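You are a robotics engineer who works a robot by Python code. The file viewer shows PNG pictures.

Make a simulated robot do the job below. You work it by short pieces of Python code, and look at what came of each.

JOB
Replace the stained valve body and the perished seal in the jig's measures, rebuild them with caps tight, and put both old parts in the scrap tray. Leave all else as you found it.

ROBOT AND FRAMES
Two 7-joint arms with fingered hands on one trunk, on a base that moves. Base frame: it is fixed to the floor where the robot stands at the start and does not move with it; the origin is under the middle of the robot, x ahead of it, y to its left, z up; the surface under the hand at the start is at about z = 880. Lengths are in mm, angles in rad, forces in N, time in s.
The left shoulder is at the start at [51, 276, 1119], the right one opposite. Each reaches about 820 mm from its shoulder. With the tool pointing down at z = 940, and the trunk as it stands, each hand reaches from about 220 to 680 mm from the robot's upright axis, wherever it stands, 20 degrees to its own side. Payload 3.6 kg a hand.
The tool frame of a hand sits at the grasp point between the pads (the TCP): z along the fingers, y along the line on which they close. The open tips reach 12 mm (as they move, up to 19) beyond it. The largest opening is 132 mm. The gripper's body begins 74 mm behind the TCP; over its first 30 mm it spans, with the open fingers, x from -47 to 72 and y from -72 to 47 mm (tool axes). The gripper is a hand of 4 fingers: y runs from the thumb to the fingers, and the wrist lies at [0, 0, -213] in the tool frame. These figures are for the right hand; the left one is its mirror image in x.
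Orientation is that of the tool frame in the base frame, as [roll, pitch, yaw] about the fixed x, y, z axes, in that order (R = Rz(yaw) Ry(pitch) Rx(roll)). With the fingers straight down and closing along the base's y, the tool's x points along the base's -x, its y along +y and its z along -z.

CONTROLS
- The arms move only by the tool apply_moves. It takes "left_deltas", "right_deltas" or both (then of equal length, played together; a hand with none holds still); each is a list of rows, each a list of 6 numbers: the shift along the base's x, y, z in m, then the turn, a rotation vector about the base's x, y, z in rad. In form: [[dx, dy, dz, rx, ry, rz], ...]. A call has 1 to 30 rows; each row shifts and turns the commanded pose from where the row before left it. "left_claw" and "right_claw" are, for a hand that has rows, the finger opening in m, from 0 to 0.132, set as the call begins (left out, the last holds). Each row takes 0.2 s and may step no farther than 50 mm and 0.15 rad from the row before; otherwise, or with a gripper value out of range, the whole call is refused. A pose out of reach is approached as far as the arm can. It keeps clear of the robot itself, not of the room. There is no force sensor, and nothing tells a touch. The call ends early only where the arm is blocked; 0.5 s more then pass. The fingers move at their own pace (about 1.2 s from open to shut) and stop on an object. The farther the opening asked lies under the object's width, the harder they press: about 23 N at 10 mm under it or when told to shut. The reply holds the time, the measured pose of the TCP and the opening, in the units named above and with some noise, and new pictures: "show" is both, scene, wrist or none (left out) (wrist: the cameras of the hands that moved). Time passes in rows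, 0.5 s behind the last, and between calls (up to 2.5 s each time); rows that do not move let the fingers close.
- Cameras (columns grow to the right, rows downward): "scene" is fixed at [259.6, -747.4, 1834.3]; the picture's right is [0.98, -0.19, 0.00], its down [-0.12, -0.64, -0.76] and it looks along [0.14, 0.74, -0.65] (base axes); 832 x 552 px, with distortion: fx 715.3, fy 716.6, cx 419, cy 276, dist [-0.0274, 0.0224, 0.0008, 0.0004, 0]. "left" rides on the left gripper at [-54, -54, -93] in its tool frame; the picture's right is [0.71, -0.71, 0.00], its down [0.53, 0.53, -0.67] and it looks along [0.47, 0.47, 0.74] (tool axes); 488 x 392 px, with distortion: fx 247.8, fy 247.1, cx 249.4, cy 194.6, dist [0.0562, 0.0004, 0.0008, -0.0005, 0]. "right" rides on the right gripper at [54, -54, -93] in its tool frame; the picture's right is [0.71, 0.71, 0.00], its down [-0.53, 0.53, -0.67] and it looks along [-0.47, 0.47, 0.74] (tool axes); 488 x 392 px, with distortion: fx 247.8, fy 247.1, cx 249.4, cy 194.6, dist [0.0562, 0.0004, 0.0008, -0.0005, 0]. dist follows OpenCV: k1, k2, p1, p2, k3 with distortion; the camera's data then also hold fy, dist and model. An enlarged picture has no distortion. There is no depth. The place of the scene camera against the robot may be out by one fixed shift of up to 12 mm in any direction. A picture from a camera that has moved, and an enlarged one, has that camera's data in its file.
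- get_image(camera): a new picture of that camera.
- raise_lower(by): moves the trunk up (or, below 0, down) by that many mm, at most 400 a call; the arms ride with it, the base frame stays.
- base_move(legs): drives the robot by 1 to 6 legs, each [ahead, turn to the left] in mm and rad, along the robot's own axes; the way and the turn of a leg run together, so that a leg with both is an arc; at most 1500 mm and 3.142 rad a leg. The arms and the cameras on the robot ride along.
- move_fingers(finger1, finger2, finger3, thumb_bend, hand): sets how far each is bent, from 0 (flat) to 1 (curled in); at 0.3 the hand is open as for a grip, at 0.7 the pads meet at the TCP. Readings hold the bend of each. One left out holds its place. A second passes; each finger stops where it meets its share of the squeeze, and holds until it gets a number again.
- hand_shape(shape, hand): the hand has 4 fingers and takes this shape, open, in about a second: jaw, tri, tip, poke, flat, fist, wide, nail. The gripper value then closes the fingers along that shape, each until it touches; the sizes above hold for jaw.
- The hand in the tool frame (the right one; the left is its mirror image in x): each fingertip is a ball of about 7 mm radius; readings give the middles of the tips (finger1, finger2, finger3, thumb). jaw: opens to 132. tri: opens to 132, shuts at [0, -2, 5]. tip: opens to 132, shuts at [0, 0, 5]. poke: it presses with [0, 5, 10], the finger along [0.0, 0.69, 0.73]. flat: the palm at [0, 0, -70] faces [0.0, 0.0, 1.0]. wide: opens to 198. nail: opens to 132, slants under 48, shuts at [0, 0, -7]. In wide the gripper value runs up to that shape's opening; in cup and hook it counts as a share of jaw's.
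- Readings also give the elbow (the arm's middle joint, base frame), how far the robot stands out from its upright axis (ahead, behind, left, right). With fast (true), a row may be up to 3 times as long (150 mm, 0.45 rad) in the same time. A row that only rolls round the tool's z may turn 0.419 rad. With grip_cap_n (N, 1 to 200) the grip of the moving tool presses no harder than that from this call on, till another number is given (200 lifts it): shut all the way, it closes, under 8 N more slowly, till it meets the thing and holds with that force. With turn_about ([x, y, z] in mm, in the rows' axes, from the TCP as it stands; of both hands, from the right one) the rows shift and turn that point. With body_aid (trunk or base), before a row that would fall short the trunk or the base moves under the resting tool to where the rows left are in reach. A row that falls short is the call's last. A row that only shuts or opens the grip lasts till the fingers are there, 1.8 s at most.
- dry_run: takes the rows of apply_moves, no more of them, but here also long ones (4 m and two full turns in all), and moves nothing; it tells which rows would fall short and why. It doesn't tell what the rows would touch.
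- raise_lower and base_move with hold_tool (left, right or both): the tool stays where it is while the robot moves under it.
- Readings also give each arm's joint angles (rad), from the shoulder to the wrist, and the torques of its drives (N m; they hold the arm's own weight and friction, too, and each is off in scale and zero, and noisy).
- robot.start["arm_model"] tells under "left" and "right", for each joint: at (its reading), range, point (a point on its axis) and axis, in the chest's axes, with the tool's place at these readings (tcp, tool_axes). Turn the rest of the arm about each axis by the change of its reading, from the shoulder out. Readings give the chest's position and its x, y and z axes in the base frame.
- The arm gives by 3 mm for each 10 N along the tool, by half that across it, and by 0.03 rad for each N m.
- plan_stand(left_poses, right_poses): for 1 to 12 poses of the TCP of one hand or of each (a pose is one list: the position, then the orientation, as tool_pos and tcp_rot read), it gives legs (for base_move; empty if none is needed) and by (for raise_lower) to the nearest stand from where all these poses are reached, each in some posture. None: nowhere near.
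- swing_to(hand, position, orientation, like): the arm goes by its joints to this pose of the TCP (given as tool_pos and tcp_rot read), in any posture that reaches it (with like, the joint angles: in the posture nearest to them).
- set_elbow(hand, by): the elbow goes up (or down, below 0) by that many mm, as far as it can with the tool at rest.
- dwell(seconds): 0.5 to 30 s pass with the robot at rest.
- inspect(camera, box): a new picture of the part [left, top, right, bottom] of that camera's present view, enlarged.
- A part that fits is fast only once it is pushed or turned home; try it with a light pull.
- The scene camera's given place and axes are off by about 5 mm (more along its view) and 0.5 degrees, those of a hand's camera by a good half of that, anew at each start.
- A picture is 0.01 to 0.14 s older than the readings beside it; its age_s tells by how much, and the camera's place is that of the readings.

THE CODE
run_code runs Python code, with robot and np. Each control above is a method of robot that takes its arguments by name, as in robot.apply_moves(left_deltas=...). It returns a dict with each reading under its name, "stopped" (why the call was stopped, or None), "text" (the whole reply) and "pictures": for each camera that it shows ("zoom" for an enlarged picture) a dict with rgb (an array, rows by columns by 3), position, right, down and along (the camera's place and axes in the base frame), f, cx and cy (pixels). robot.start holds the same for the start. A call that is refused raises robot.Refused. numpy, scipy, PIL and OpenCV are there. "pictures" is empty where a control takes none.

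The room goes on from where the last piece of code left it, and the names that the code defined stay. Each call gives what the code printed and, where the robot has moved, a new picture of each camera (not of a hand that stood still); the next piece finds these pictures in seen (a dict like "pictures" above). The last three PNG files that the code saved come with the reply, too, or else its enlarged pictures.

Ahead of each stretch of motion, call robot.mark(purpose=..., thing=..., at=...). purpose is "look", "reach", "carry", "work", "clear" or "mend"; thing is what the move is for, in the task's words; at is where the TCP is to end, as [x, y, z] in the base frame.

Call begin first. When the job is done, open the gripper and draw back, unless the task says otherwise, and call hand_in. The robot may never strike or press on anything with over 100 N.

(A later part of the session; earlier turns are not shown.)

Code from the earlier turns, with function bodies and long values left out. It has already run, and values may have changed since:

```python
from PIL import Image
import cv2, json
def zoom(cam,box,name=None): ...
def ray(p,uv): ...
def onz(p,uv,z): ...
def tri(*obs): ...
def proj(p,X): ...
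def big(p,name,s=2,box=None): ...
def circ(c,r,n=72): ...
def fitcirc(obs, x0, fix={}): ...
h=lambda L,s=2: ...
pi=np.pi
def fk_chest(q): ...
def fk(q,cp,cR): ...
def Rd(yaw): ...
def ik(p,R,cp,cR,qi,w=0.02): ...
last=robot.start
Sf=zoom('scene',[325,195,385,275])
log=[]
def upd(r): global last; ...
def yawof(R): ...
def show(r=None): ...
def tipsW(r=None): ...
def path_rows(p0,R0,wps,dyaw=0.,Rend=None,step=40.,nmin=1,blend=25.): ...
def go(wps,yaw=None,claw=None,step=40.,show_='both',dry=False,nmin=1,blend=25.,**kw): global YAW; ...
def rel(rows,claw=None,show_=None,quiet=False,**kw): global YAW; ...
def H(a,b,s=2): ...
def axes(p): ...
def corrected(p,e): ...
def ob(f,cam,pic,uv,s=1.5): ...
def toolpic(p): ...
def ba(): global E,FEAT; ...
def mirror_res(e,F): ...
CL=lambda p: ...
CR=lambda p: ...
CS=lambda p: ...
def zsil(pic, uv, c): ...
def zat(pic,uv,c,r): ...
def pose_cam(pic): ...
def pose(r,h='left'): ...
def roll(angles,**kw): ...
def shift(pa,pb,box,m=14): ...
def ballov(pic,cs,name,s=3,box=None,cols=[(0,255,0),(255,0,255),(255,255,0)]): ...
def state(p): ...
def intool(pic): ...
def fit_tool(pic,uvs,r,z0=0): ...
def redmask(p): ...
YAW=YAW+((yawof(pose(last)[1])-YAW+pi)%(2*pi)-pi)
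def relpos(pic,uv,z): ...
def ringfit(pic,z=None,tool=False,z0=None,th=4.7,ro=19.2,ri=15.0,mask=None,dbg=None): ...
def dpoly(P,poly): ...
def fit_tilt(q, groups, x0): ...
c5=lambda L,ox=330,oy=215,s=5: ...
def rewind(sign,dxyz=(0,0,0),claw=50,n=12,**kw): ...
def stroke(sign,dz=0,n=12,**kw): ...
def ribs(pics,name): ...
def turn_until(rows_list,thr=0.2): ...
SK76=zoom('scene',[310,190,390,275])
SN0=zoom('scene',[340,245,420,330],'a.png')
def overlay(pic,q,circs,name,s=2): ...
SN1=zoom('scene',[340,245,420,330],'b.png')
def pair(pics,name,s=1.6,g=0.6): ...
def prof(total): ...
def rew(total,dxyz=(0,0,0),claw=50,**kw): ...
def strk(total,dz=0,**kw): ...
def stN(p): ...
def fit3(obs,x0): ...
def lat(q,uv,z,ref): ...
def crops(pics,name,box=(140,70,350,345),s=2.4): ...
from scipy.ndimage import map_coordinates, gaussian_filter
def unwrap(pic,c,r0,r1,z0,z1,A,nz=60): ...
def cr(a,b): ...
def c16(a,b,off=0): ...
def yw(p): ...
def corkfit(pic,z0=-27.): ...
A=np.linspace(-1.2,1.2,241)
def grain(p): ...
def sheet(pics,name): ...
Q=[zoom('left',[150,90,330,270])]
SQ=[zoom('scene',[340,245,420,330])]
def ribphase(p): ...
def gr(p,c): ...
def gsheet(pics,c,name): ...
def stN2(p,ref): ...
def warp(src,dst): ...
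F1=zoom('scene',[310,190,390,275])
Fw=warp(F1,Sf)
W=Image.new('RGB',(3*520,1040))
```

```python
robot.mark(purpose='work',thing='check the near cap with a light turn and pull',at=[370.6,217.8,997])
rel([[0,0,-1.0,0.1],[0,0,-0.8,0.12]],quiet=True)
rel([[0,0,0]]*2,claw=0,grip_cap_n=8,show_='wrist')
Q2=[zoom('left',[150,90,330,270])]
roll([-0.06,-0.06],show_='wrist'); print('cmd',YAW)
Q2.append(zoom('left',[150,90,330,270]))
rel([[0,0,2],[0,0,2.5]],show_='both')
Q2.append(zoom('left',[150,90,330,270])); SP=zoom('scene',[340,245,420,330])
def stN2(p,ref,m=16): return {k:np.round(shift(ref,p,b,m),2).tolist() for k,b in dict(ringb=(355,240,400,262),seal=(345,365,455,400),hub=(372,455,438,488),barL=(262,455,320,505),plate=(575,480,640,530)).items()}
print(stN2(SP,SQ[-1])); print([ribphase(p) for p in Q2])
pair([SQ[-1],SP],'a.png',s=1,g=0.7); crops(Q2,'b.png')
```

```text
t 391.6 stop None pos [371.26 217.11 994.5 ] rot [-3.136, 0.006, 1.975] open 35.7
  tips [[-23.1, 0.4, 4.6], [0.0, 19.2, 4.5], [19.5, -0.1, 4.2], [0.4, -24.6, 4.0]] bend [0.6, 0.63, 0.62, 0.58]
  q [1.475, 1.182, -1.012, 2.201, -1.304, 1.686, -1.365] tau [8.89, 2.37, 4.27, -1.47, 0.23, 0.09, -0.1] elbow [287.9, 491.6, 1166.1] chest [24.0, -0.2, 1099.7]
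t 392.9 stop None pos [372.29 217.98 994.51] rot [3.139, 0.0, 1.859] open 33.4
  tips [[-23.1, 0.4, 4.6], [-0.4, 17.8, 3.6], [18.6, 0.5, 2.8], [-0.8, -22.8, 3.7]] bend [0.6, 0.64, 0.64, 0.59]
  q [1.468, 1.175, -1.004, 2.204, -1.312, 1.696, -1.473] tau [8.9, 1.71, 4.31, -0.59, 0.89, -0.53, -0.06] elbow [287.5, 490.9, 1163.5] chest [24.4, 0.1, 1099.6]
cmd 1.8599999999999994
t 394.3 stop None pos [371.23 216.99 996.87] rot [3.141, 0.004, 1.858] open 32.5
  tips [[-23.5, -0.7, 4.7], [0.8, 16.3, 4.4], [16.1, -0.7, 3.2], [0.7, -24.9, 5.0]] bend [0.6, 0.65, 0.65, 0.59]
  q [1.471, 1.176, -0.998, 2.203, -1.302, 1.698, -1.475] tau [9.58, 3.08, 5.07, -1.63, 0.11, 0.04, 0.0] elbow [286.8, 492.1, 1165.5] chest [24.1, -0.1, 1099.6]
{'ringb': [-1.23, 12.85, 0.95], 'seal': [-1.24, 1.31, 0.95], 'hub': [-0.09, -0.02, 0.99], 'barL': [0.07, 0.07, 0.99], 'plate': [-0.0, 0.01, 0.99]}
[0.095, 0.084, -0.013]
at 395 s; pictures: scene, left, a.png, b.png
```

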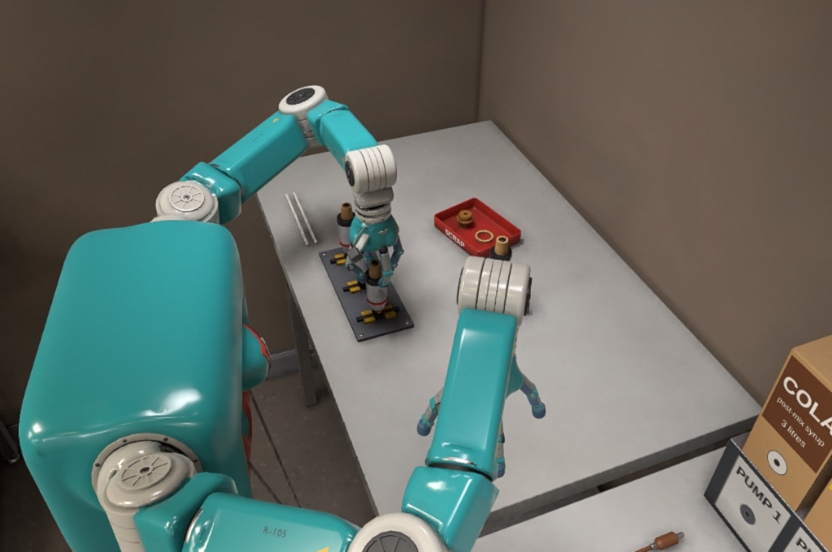

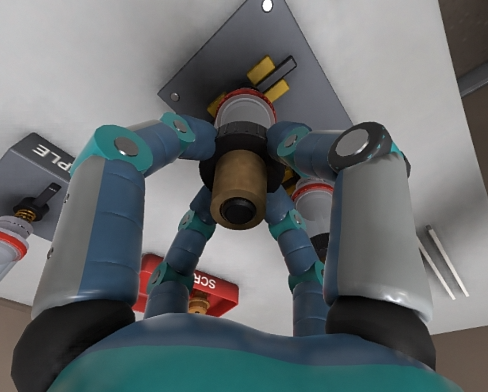

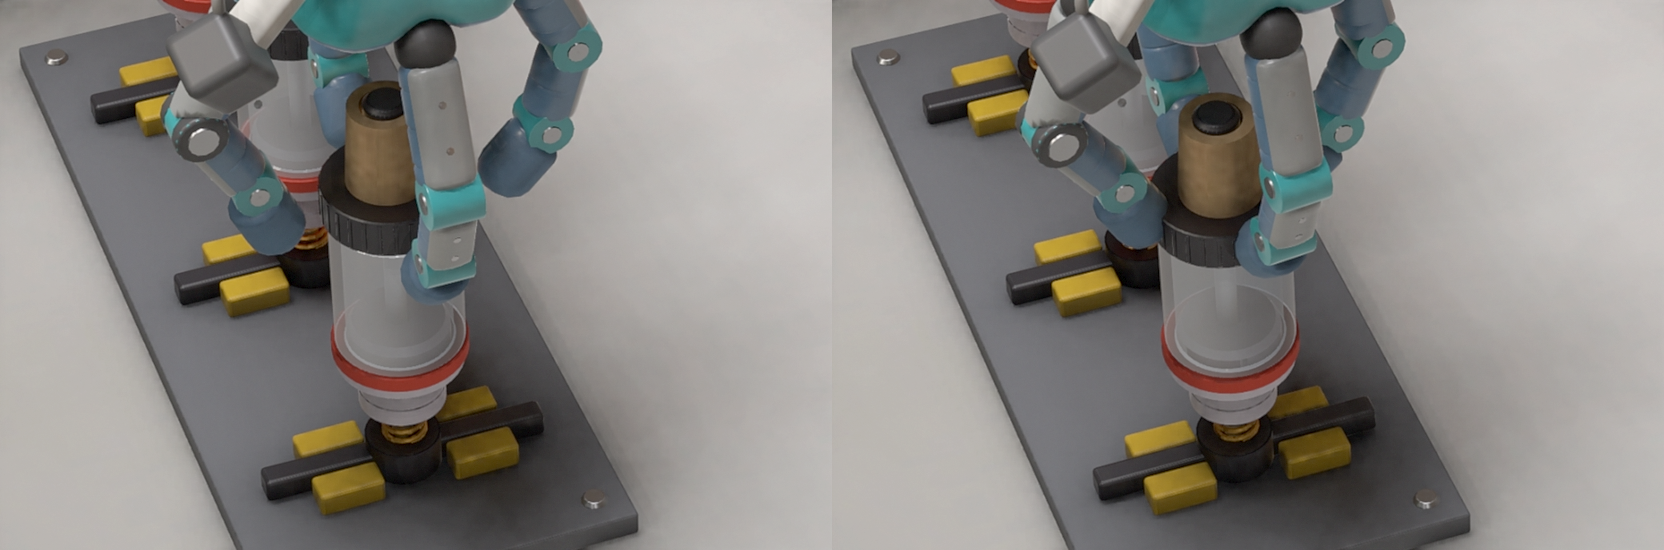

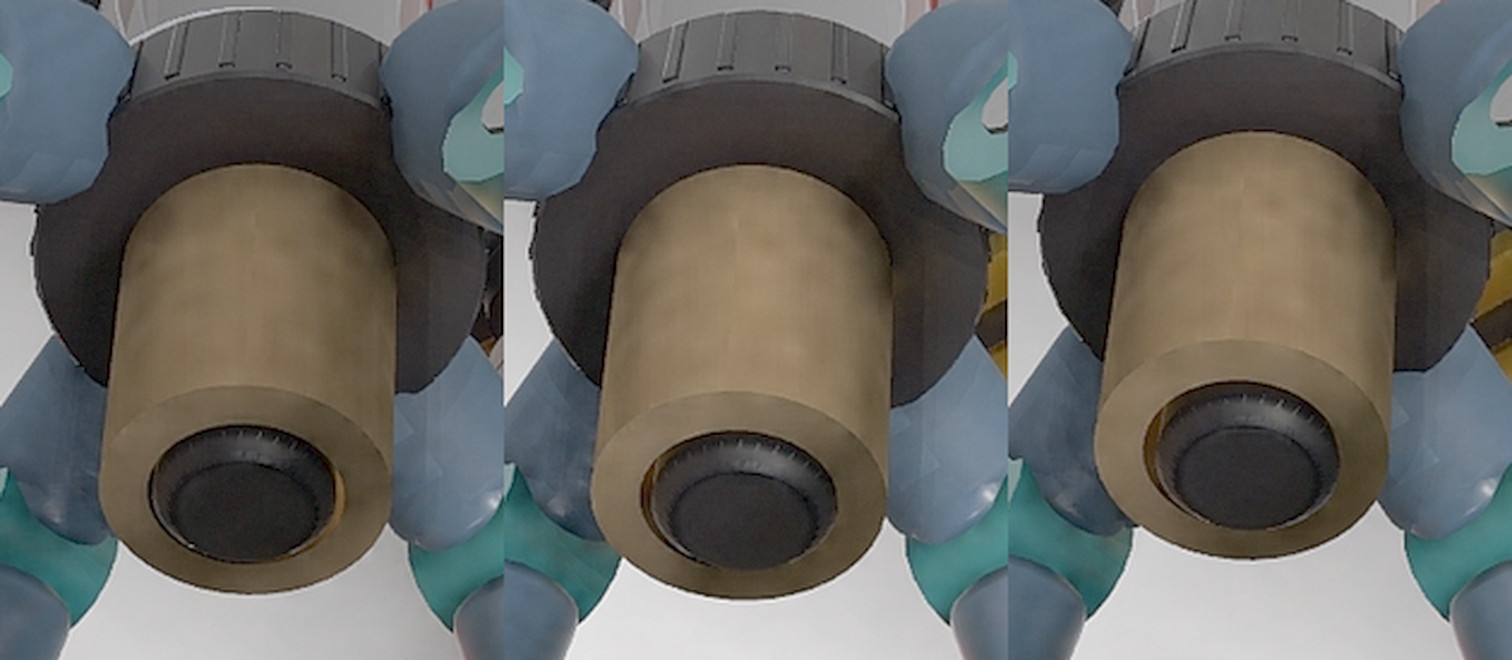

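```python
S=zoom('scene',[356,254,400,304]); Image.fromarray(S['rgb']).resize((1664,1104),Image.LANCZOS).point(lambda v:255*(v/255)**0.65).save('a.png')
Z=zoom('left',[170,70,320,240]); Image.fromarray(Z['rgb']).resize((1220,980),Image.LANCZOS).point(lambda v:255*(v/255)**0.6).save('b.png')
r=robot.get_image(camera='right'); RP=r['pictures']['right']; print(proj(CR(RP),[[371,218,990]])); big(RP,'c.png',2)
```

```text
[[498.66 264.12]]
at 395 s; pictures: a.png, b.png, c.png
```

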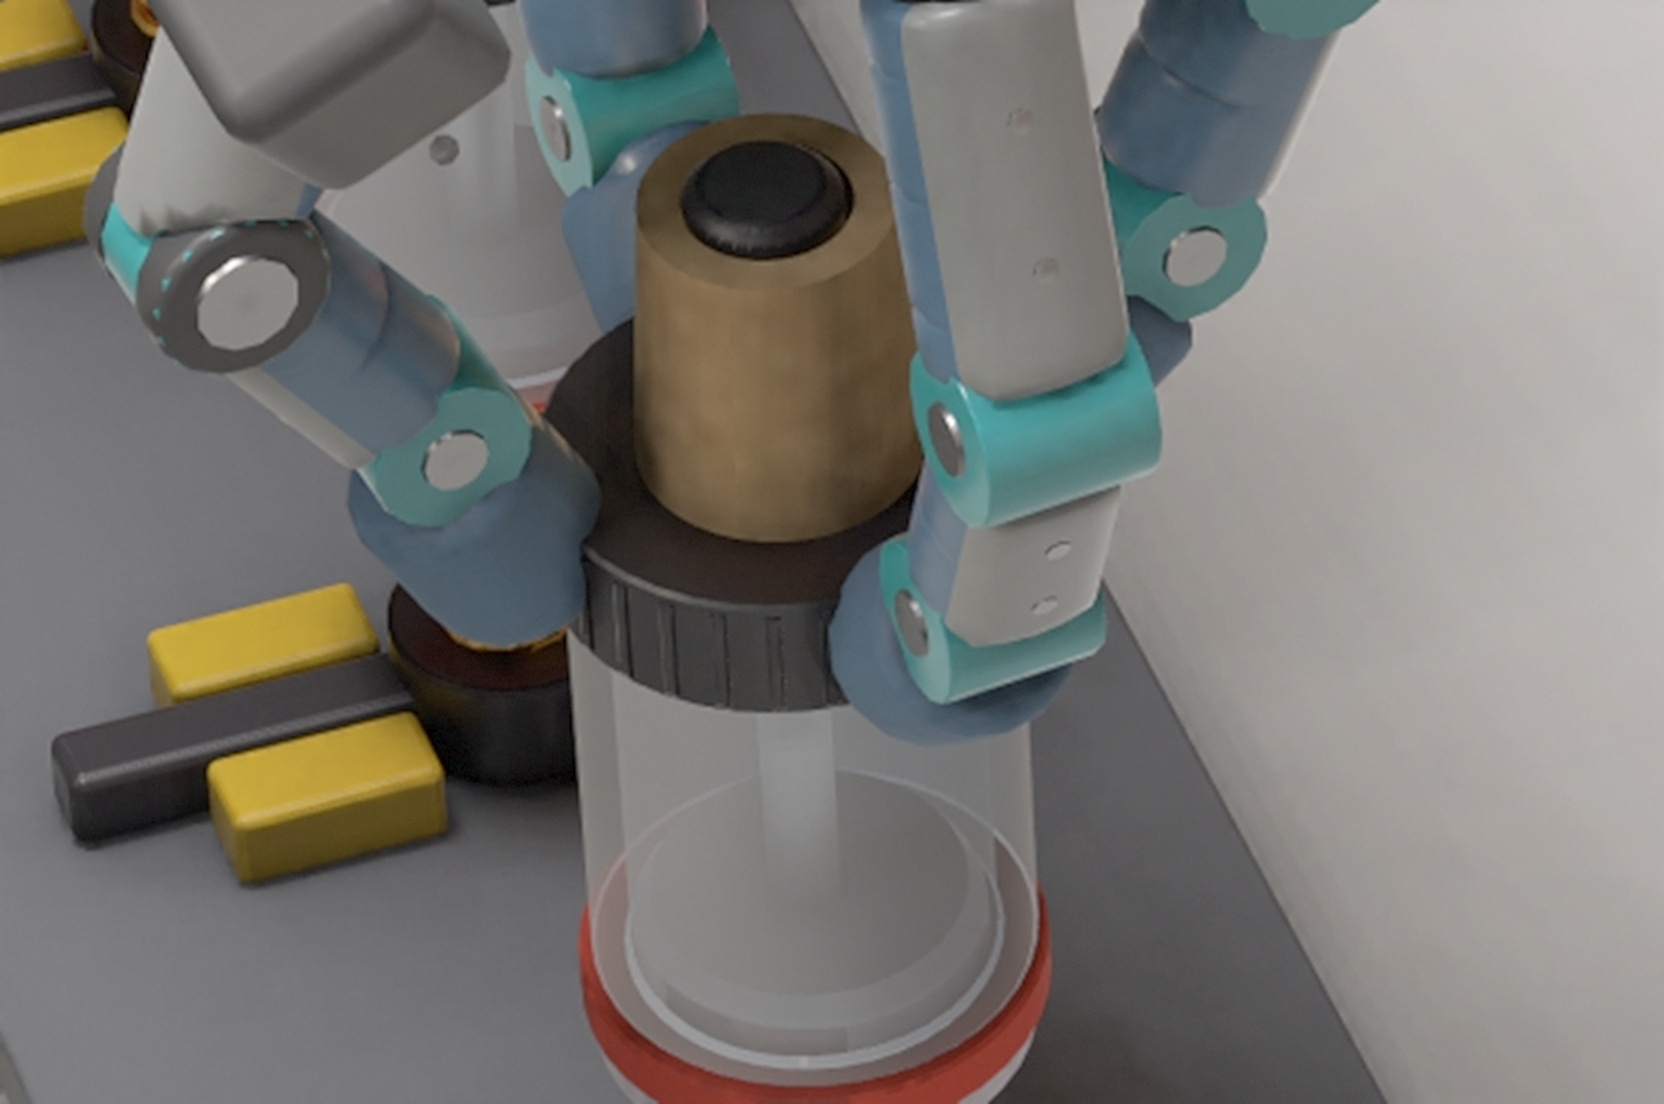

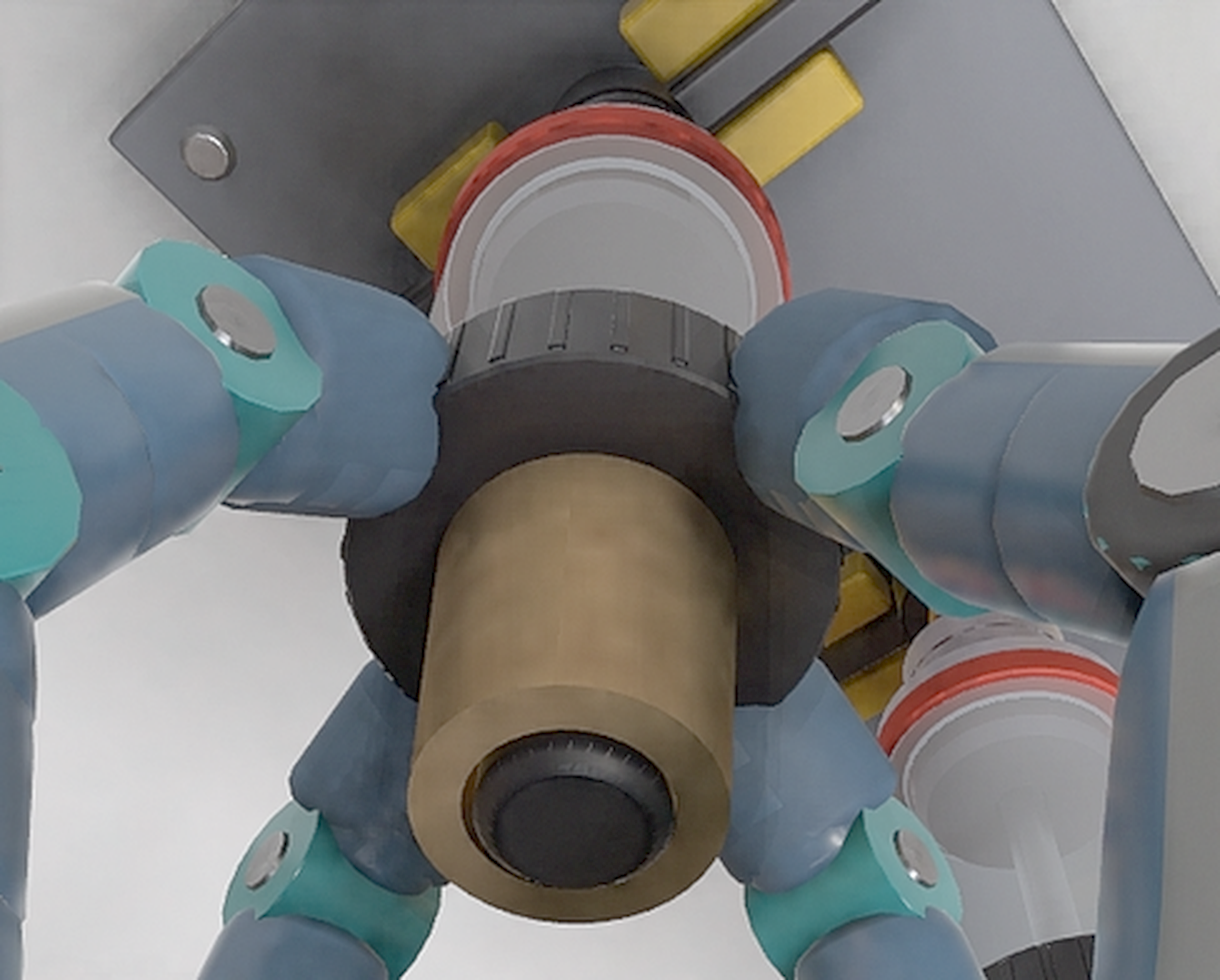

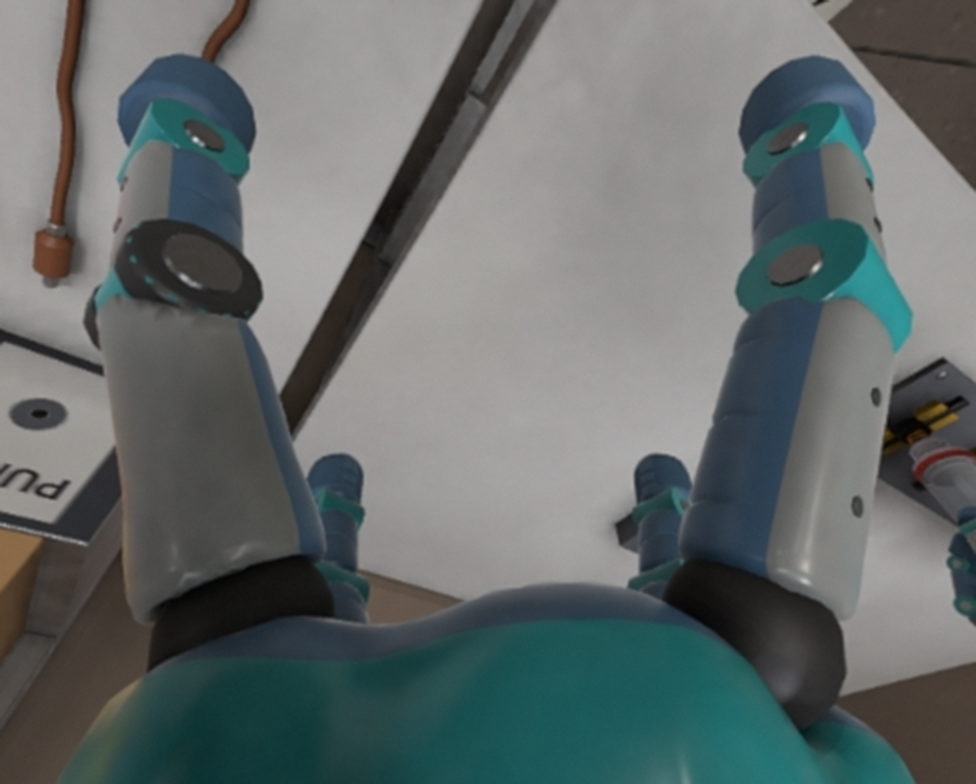

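```python
robot.mark(purpose='mend',thing='cap of the near measure',at=[371,217.5,997])
rel([[0,0,0]],claw=56,show_='both')
SP2=zoom('scene',[340,245,420,330]); print(stN2(SP2,SN1))
S=zoom('scene',[356,254,400,304]); Image.fromarray(S['rgb']).resize((1664,1104),Image.LANCZOS).point(lambda v:255*(v/255)**0.65).save('a.png')
Z=zoom('left',[170,70,320,240]); Image.fromarray(Z['rgb']).resize((1220,980),Image.LANCZOS).point(lambda v:255*(v/255)**0.6).save('b.png')
for i in range(3):
    s=zoom('scene',[340,245,420,330]); print(stN2(s,SP2))
```

```text
t 396.2 stop None pos [370.84 217.25 996.42] rot [3.141, 0.004, 1.858] open 56.2
  tips [[-34.6, -0.1, 5.1], [0.6, 34.3, 4.8], [33.9, 0.1, 5.0], [0.7, -34.9, 4.3]] bend [0.53, 0.53, 0.54, 0.53]
  q [1.471, 1.176, -0.998, 2.201, -1.302, 1.7, -1.475] tau [10.17, 2.97, 5.02, -1.35, -0.15, 0.01, 0.04] elbow [286.8, 492.1, 1165.5] chest [24.1, -0.1, 1099.6]
{'ringb': [-3.63, 0.16, 0.99], 'seal': [-0.71, -1.26, 0.74], 'hub': [-0.11, -0.28, 0.99], 'barL': [-0.94, -0.73, 0.94], 'plate': [0.02, -0.07, 0.99]}
{'ringb': [0.01, 0.01, 1.0], 'seal': [-0.01, -0.0, 1.0], 'hub': [-0.03, 0.0, 1.0], 'barL': [0.03, 0.01, 1.0], 'plate': [0.03, -0.0, 1.0]}
{'ringb': [0.01, 0.02, 1.0], 'seal': [-0.01, -0.0, 1.0], 'hub': [-0.03, 0.0, 1.0], 'barL': [0.03, 0.0, 1.0], 'plate': [0.02, -0.0, 1.0]}
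{'ringb': [0.0, 0.02, 1.0], 'seal': [-0.01, -0.0, 1.0], 'hub': [-0.03, 0.01, 1.0], 'barL': [0.03, 0.01, 1.0], 'plate': [0.02, -0.0, 1.0]}
at 396 s; pictures: scene, left, a.png, b.png
```

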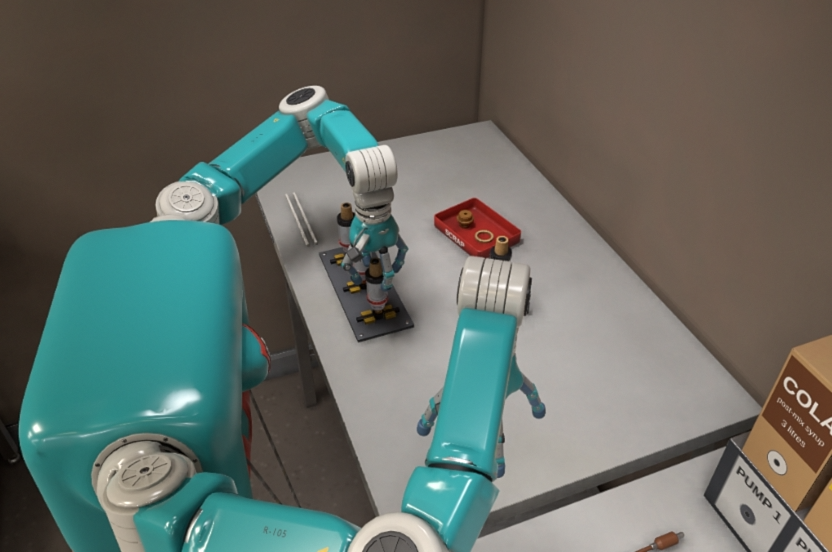

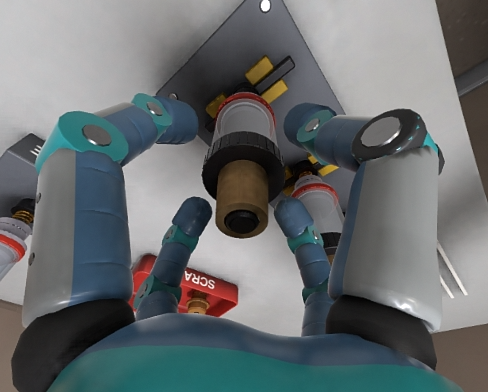

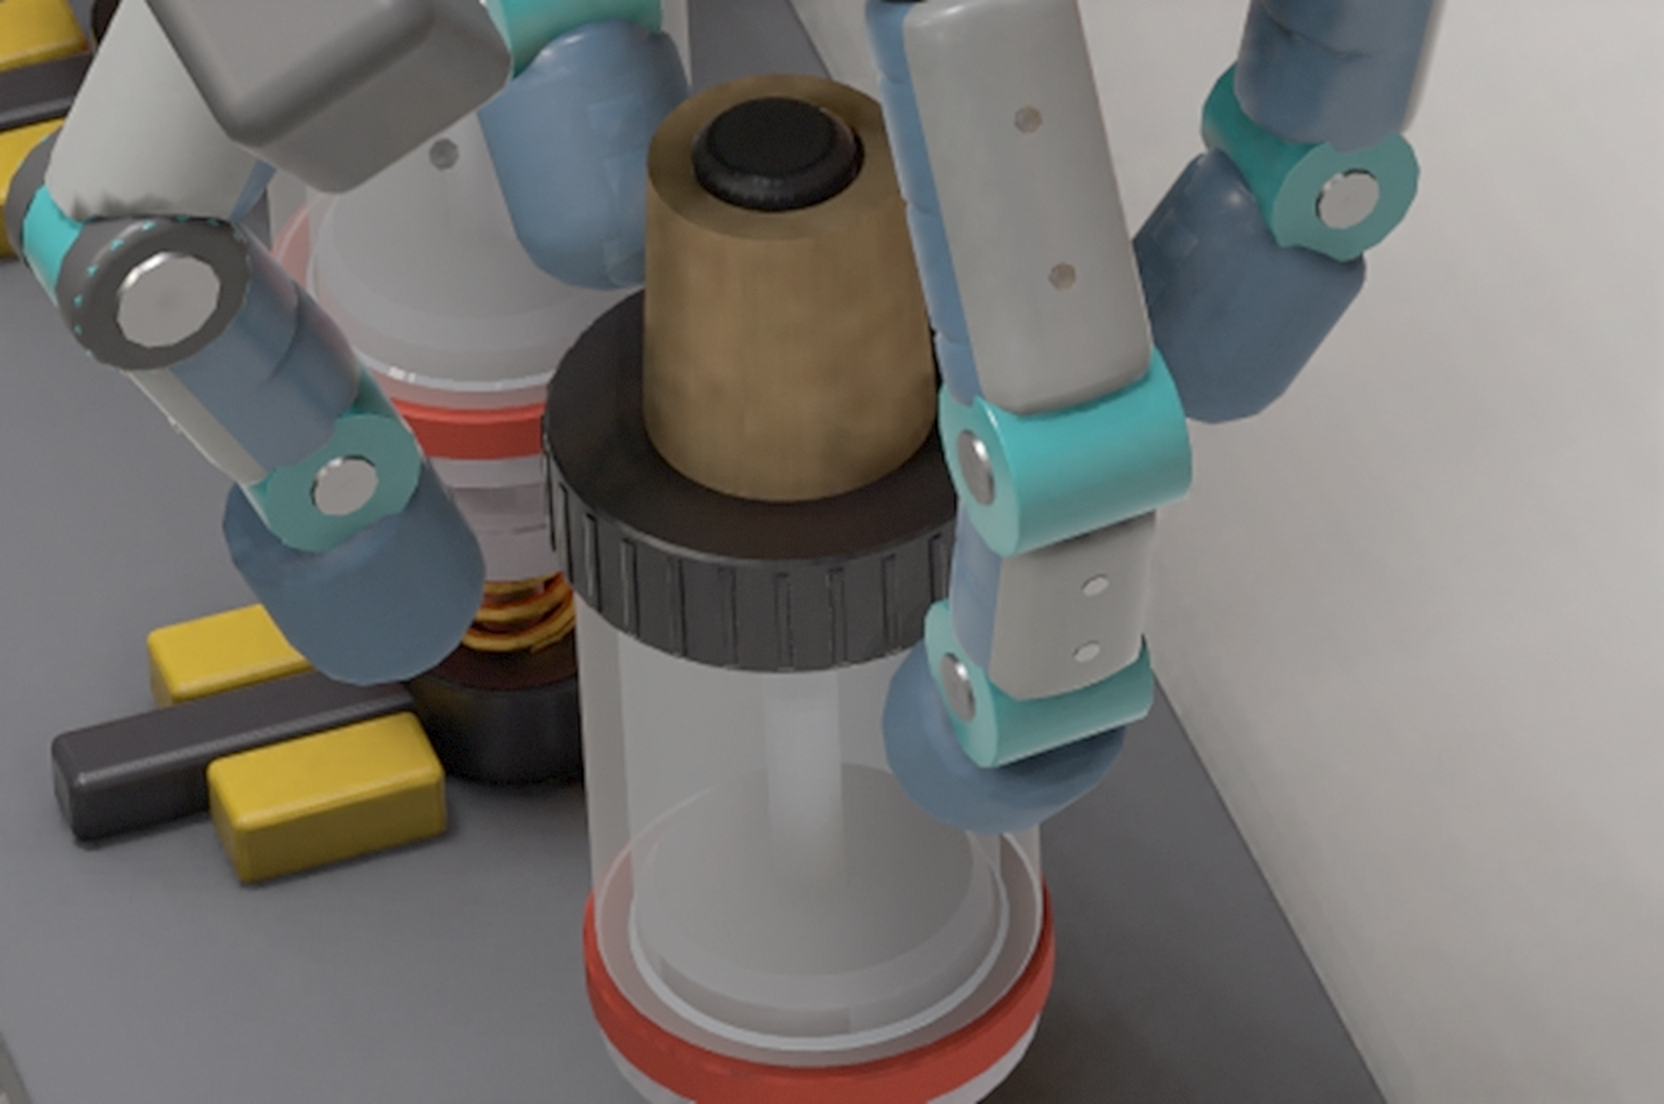

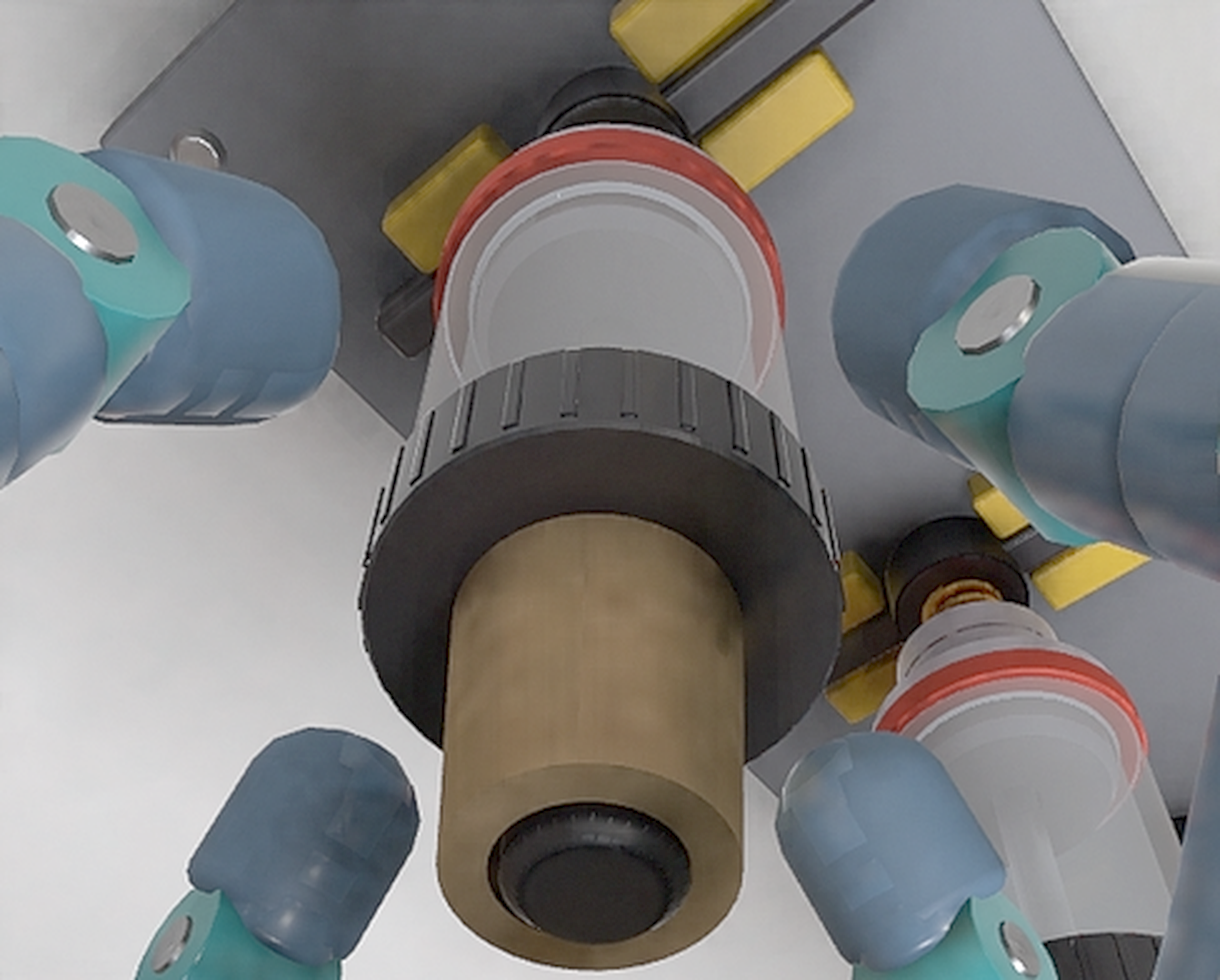

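```python
robot.mark(purpose='work',thing='light pull on the near measure to check its cap holds',at=[370.8,217.6,976])
go([[370.8,217.6,972]],yaw=2.45,claw=52,step=10,show_='wrist')
SP3=zoom('scene',[340,245,420,330]); print(stN2(SP3,SP2))
rel([[0,0,0]]*3,claw=0,grip_cap_n=5,show_='wrist')
SP4=zoom('scene',[340,245,420,330]); print(stN2(SP4,SP2))
rel([[0,0,2],[0,0,2.5]],show_='both')
SP5=zoom('scene',[340,245,420,330]); print(stN2(SP5,SP2,20))
pair([SP4,SP5],'a.png',s=1,g=0.7)
```

```text
t 397.8 stop None pos [371.34 217.99 970.89] rot [-3.136, -0.002, 2.447] open 52.7
  tips [[-32.0, 0.1, 5.5], [-0.1, 31.4, 4.9], [33.3, 0.0, 5.1], [0.3, -33.1, 5.1]] bend [0.55, 0.55, 0.54, 0.54]
  q [1.466, 1.187, -1.079, 2.222, -1.347, 1.63, -0.892] tau [9.96, 3.46, 5.19, -1.22, -0.21, -0.06, 0.02] elbow [285.6, 493.7, 1161.3] chest [24.7, 0.6, 1098.7]
{'ringb': [-0.05, 0.03, 1.0], 'seal': [0.13, -0.02, 0.95], 'hub': [0.01, -0.24, 0.99], 'barL': [-0.18, -0.13, 0.98], 'plate': [0.03, 0.18, 0.97]}
t 399.6 stop None pos [370.58 218.18 974.01] rot [-3.136, -0.002, 2.445] open 26.1
  tips [[-19.7, -0.3, 5.3], [0.4, 22.1, 4.5], [20.3, -0.2, 5.0], [0.5, -17.8, 5.1]] bend [0.62, 0.62, 0.62, 0.63]
  q [1.471, 1.189, -1.075, 2.22, -1.342, 1.634, -0.894] tau [7.83, 2.41, 3.44, -1.37, -0.1, -0.04, -0.04] elbow [285.0, 493.4, 1162.7] chest [24.2, 0.4, 1098.8]
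{'ringb': [10.6, 0.12, 0.85], 'seal': [1.77, -0.07, 0.95], 'hub': [0.13, -0.44, 0.99], 'barL': [0.76, 1.24, 0.91], 'plate': [0.02, 0.03, 0.99]}
t 401.6 stop None pos [371.05 217.84 977.91] rot [-3.136, -0.002, 2.445] open 26.6
  tips [[-21.0, 0.0, 4.4], [0.4, 22.1, 4.5], [20.3, -0.2, 5.0], [0.5, -17.8, 5.1]] bend [0.63, 0.62, 0.62, 0.63]
  q [1.477, 1.185, -1.072, 2.215, -1.335, 1.639, -0.894] tau [7.59, 2.33, 3.26, -1.22, -0.42, 0.14, -0.02] elbow [288.3, 492.9, 1164.4] chest [24.0, 0.0, 1099.4]
{'ringb': [10.1, -4.6, 0.8], 'seal': [2.29, 0.85, 0.91], 'hub': [0.05, -0.36, 0.99], 'barL': [0.54, -0.06, 0.96], 'plate': [0.02, 0.05, 0.99]}
at 402 s; pictures: scene, left, a.png
```

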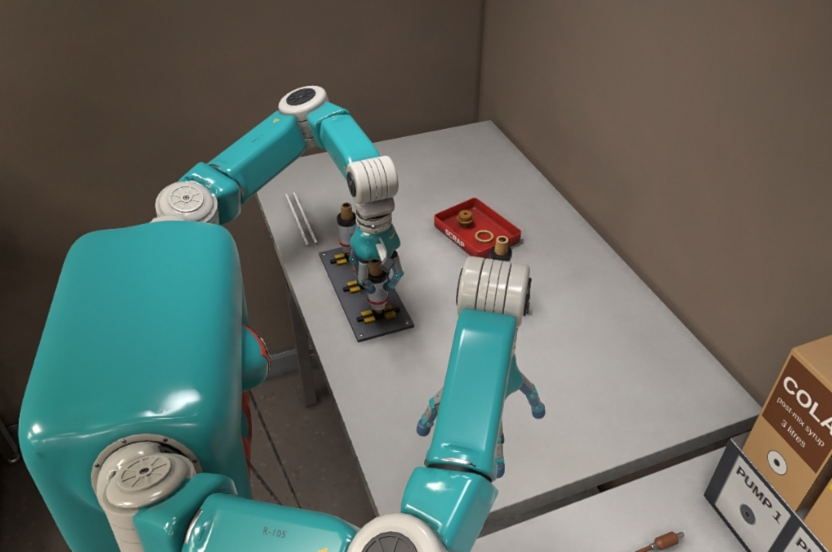

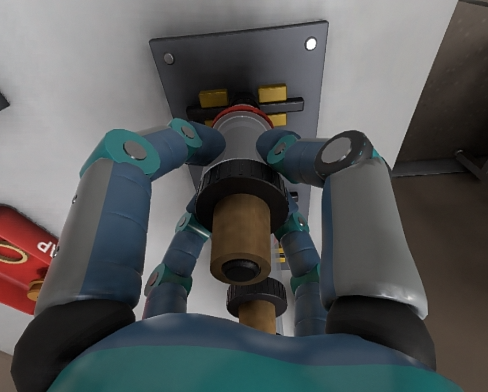

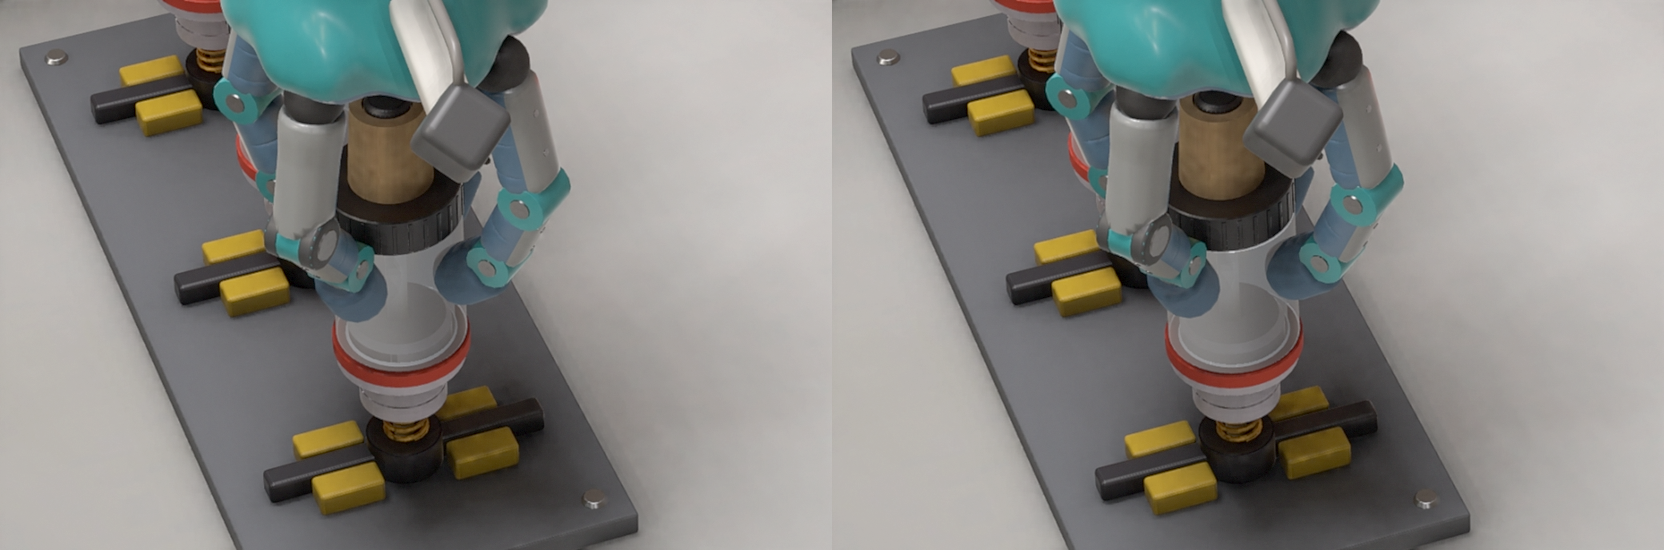

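```python
Ss=[zoom('scene',[356,258,400,322])]
for i in range(3):
    upd(robot.dwell(seconds=0.5)); print(last['time'],last['left_tool_pos'],last['left_opening'],last['left_joint torques'],last['left_fingertips'])
    Ss.append(zoom('scene',[356,258,400,322]))
W=Image.new('RGB',(4*400,1000))
for i,s in enumerate(Ss): W.paste(Image.fromarray(s['rgb']).crop((296,0,516,550)).resize((400,1000),Image.LANCZOS).point(lambda v:255*(v/255)**0.6),(i*400,0))
W.save('a.png')
Z=zoom('left',[170,70,320,290]); Image.fromarray(Z['rgb']).resize((1220,980),Image.LANCZOS).point(lambda v:255*(v/255)**0.6).save('b.png')
```

```text
405.6 [372.3, 217.7, 976.7] 26.5 [8.39, 2.8, 3.19, -1.21, -0.22, 0.07, 0.03] [[-20.0, -0.2, 5.2], [0.4, 22.1, 4.5], [20.3, -0.2, 5.0], [0.5, -17.8, 5.1]]
406.5 [371.6, 217.6, 976.3] 26.5 [8.3, 2.69, 3.77, -1.43, -0.26, 0.05, 0.04] [[-20.0, -0.2, 5.2], [0.4, 22.1, 4.5], [20.3, -0.2, 5.0], [0.5, -17.8, 5.1]]
407.4 [371.1, 217.2, 979.4] 26.6 [7.27, 2.01, 2.84, -1.06, -0.13, 0.04, 0.04] [[-20.0, -0.2, 5.2], [0.4, 22.1, 4.5], [20.3, -0.2, 5.0], [0.5, -17.8, 5.1]]
at 410 s; pictures: scene, a.png, b.png
```

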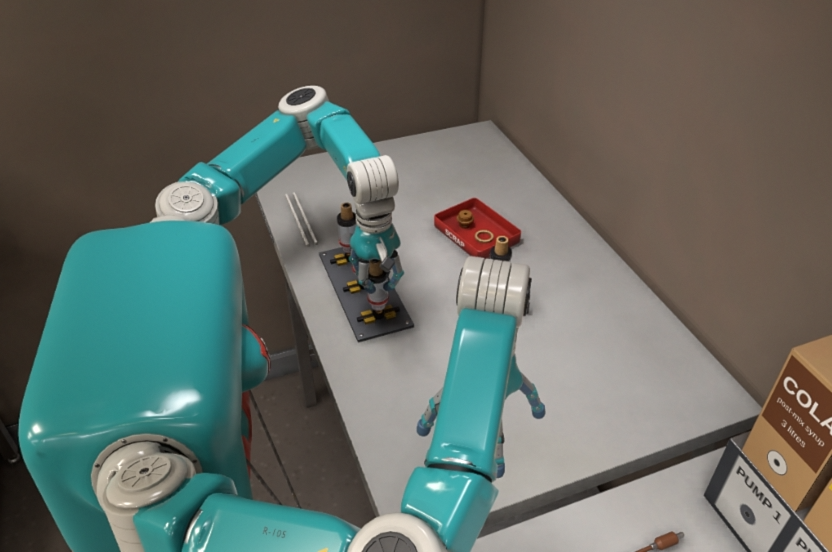

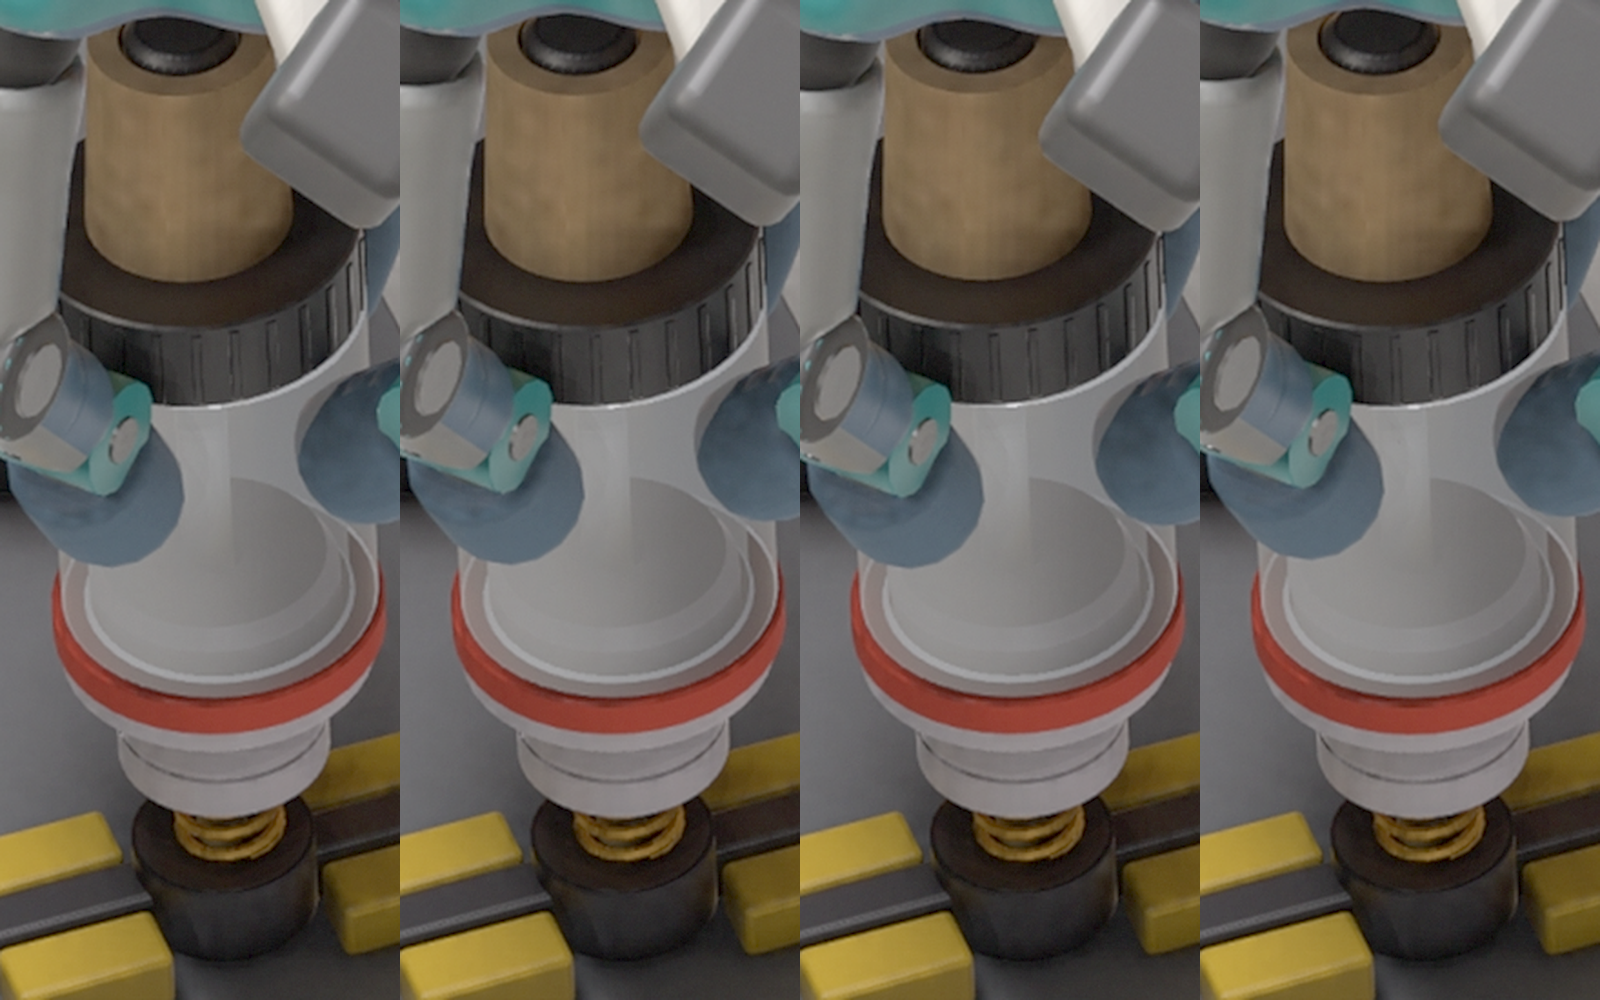

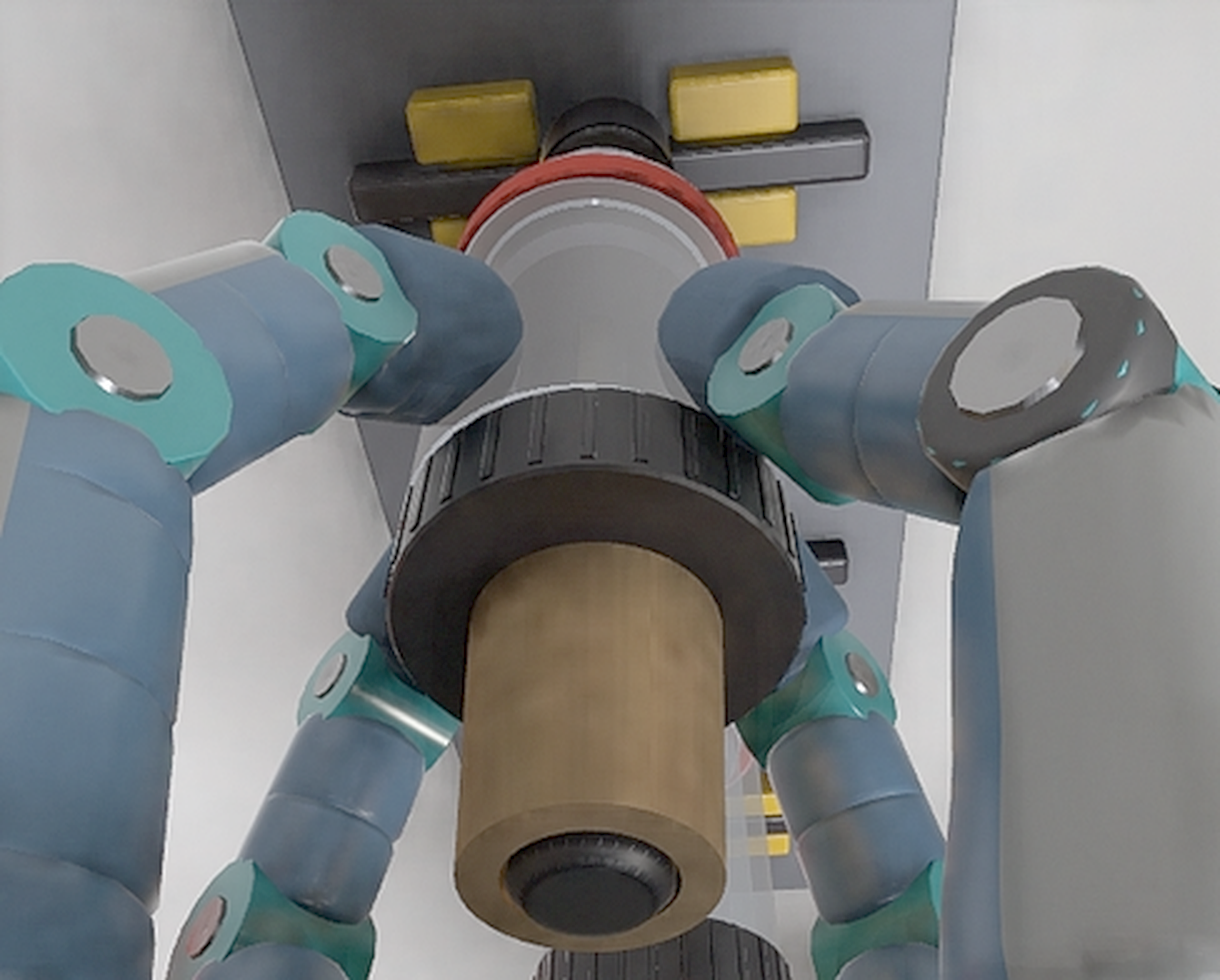

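```python
robot.mark(purpose='clear',thing='near measure',at=[371,217.7,976])
rel([[0,0,0]],claw=54,show_='both')
SP6=zoom('scene',[340,245,420,330]); print(stN2(SP6,SP2))
L=[SN1,SQ[0],SQ[-1],SP2,SP3,SP6]
W=Image.new('RGB',(3*540,2*440))
for i,s in enumerate(L): W.paste(Image.fromarray(s['rgb']).crop((315,160,450,270)).resize((540,440),Image.LANCZOS).point(lambda v:255*(v/255)**0.55),((i%3)*540,(i//3)*440))
W.save('a.png')
Aw=np.linspace(-0.9,0.45,136)
rows=[]
for s in L:
    q=CS(s); ang=np.deg2rad(-96.6)+Aw; zz=np.linspace(993.5,986,16)
    X=np.stack([370.2+19.5*np.cos(ang)[None]+0*zz[:,None],217.8+19.5*np.sin(ang)[None]+0*zz[:,None],zz[:,None]+0*ang[None]],-1).reshape(-1,3)
    u=proj(q,X); g=map_coordinates(np.log(s['rgb'].astype(float).mean(2)+1),[u[:,1],u[:,0]],order=1).reshape(16,-1)
    g=g-gaussian_filter(g,(0,8)); rows.append(np.clip(128+g*700,0,255))
Image.fromarray(np.vstack(rows).astype(np.uint8)).resize((136*7,96*6)).save('b.png')
```

```text
t 411.7 stop None pos [370.15 218.06 977.35] rot [-3.136, -0.002, 2.445] open 53.7
  tips [[-34.6, -0.6, 5.1], [0.4, 34.0, 5.7], [33.0, 0.1, 5.0], [-0.4, -33.7, 5.4]] bend [0.54, 0.54, 0.54, 0.54]
  q [1.473, 1.189, -1.072, 2.218, -1.335, 1.639, -0.894] tau [10.6, 3.07, 5.02, -1.6, -0.21, 0.02, -0.01] elbow [286.4, 495.7, 1164.8] chest [24.5, 0.3, 1099.3]
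{'ringb': [0.66, -2.11, 0.99], 'seal': [3.73, 1.21, 0.9], 'hub': [-0.23, -0.71, 0.98], 'barL': [0.47, -0.13, 0.94], 'plate': [0.03, 0.15, 0.97]}
at 412 s; pictures: scene, left, a.png, b.png
```

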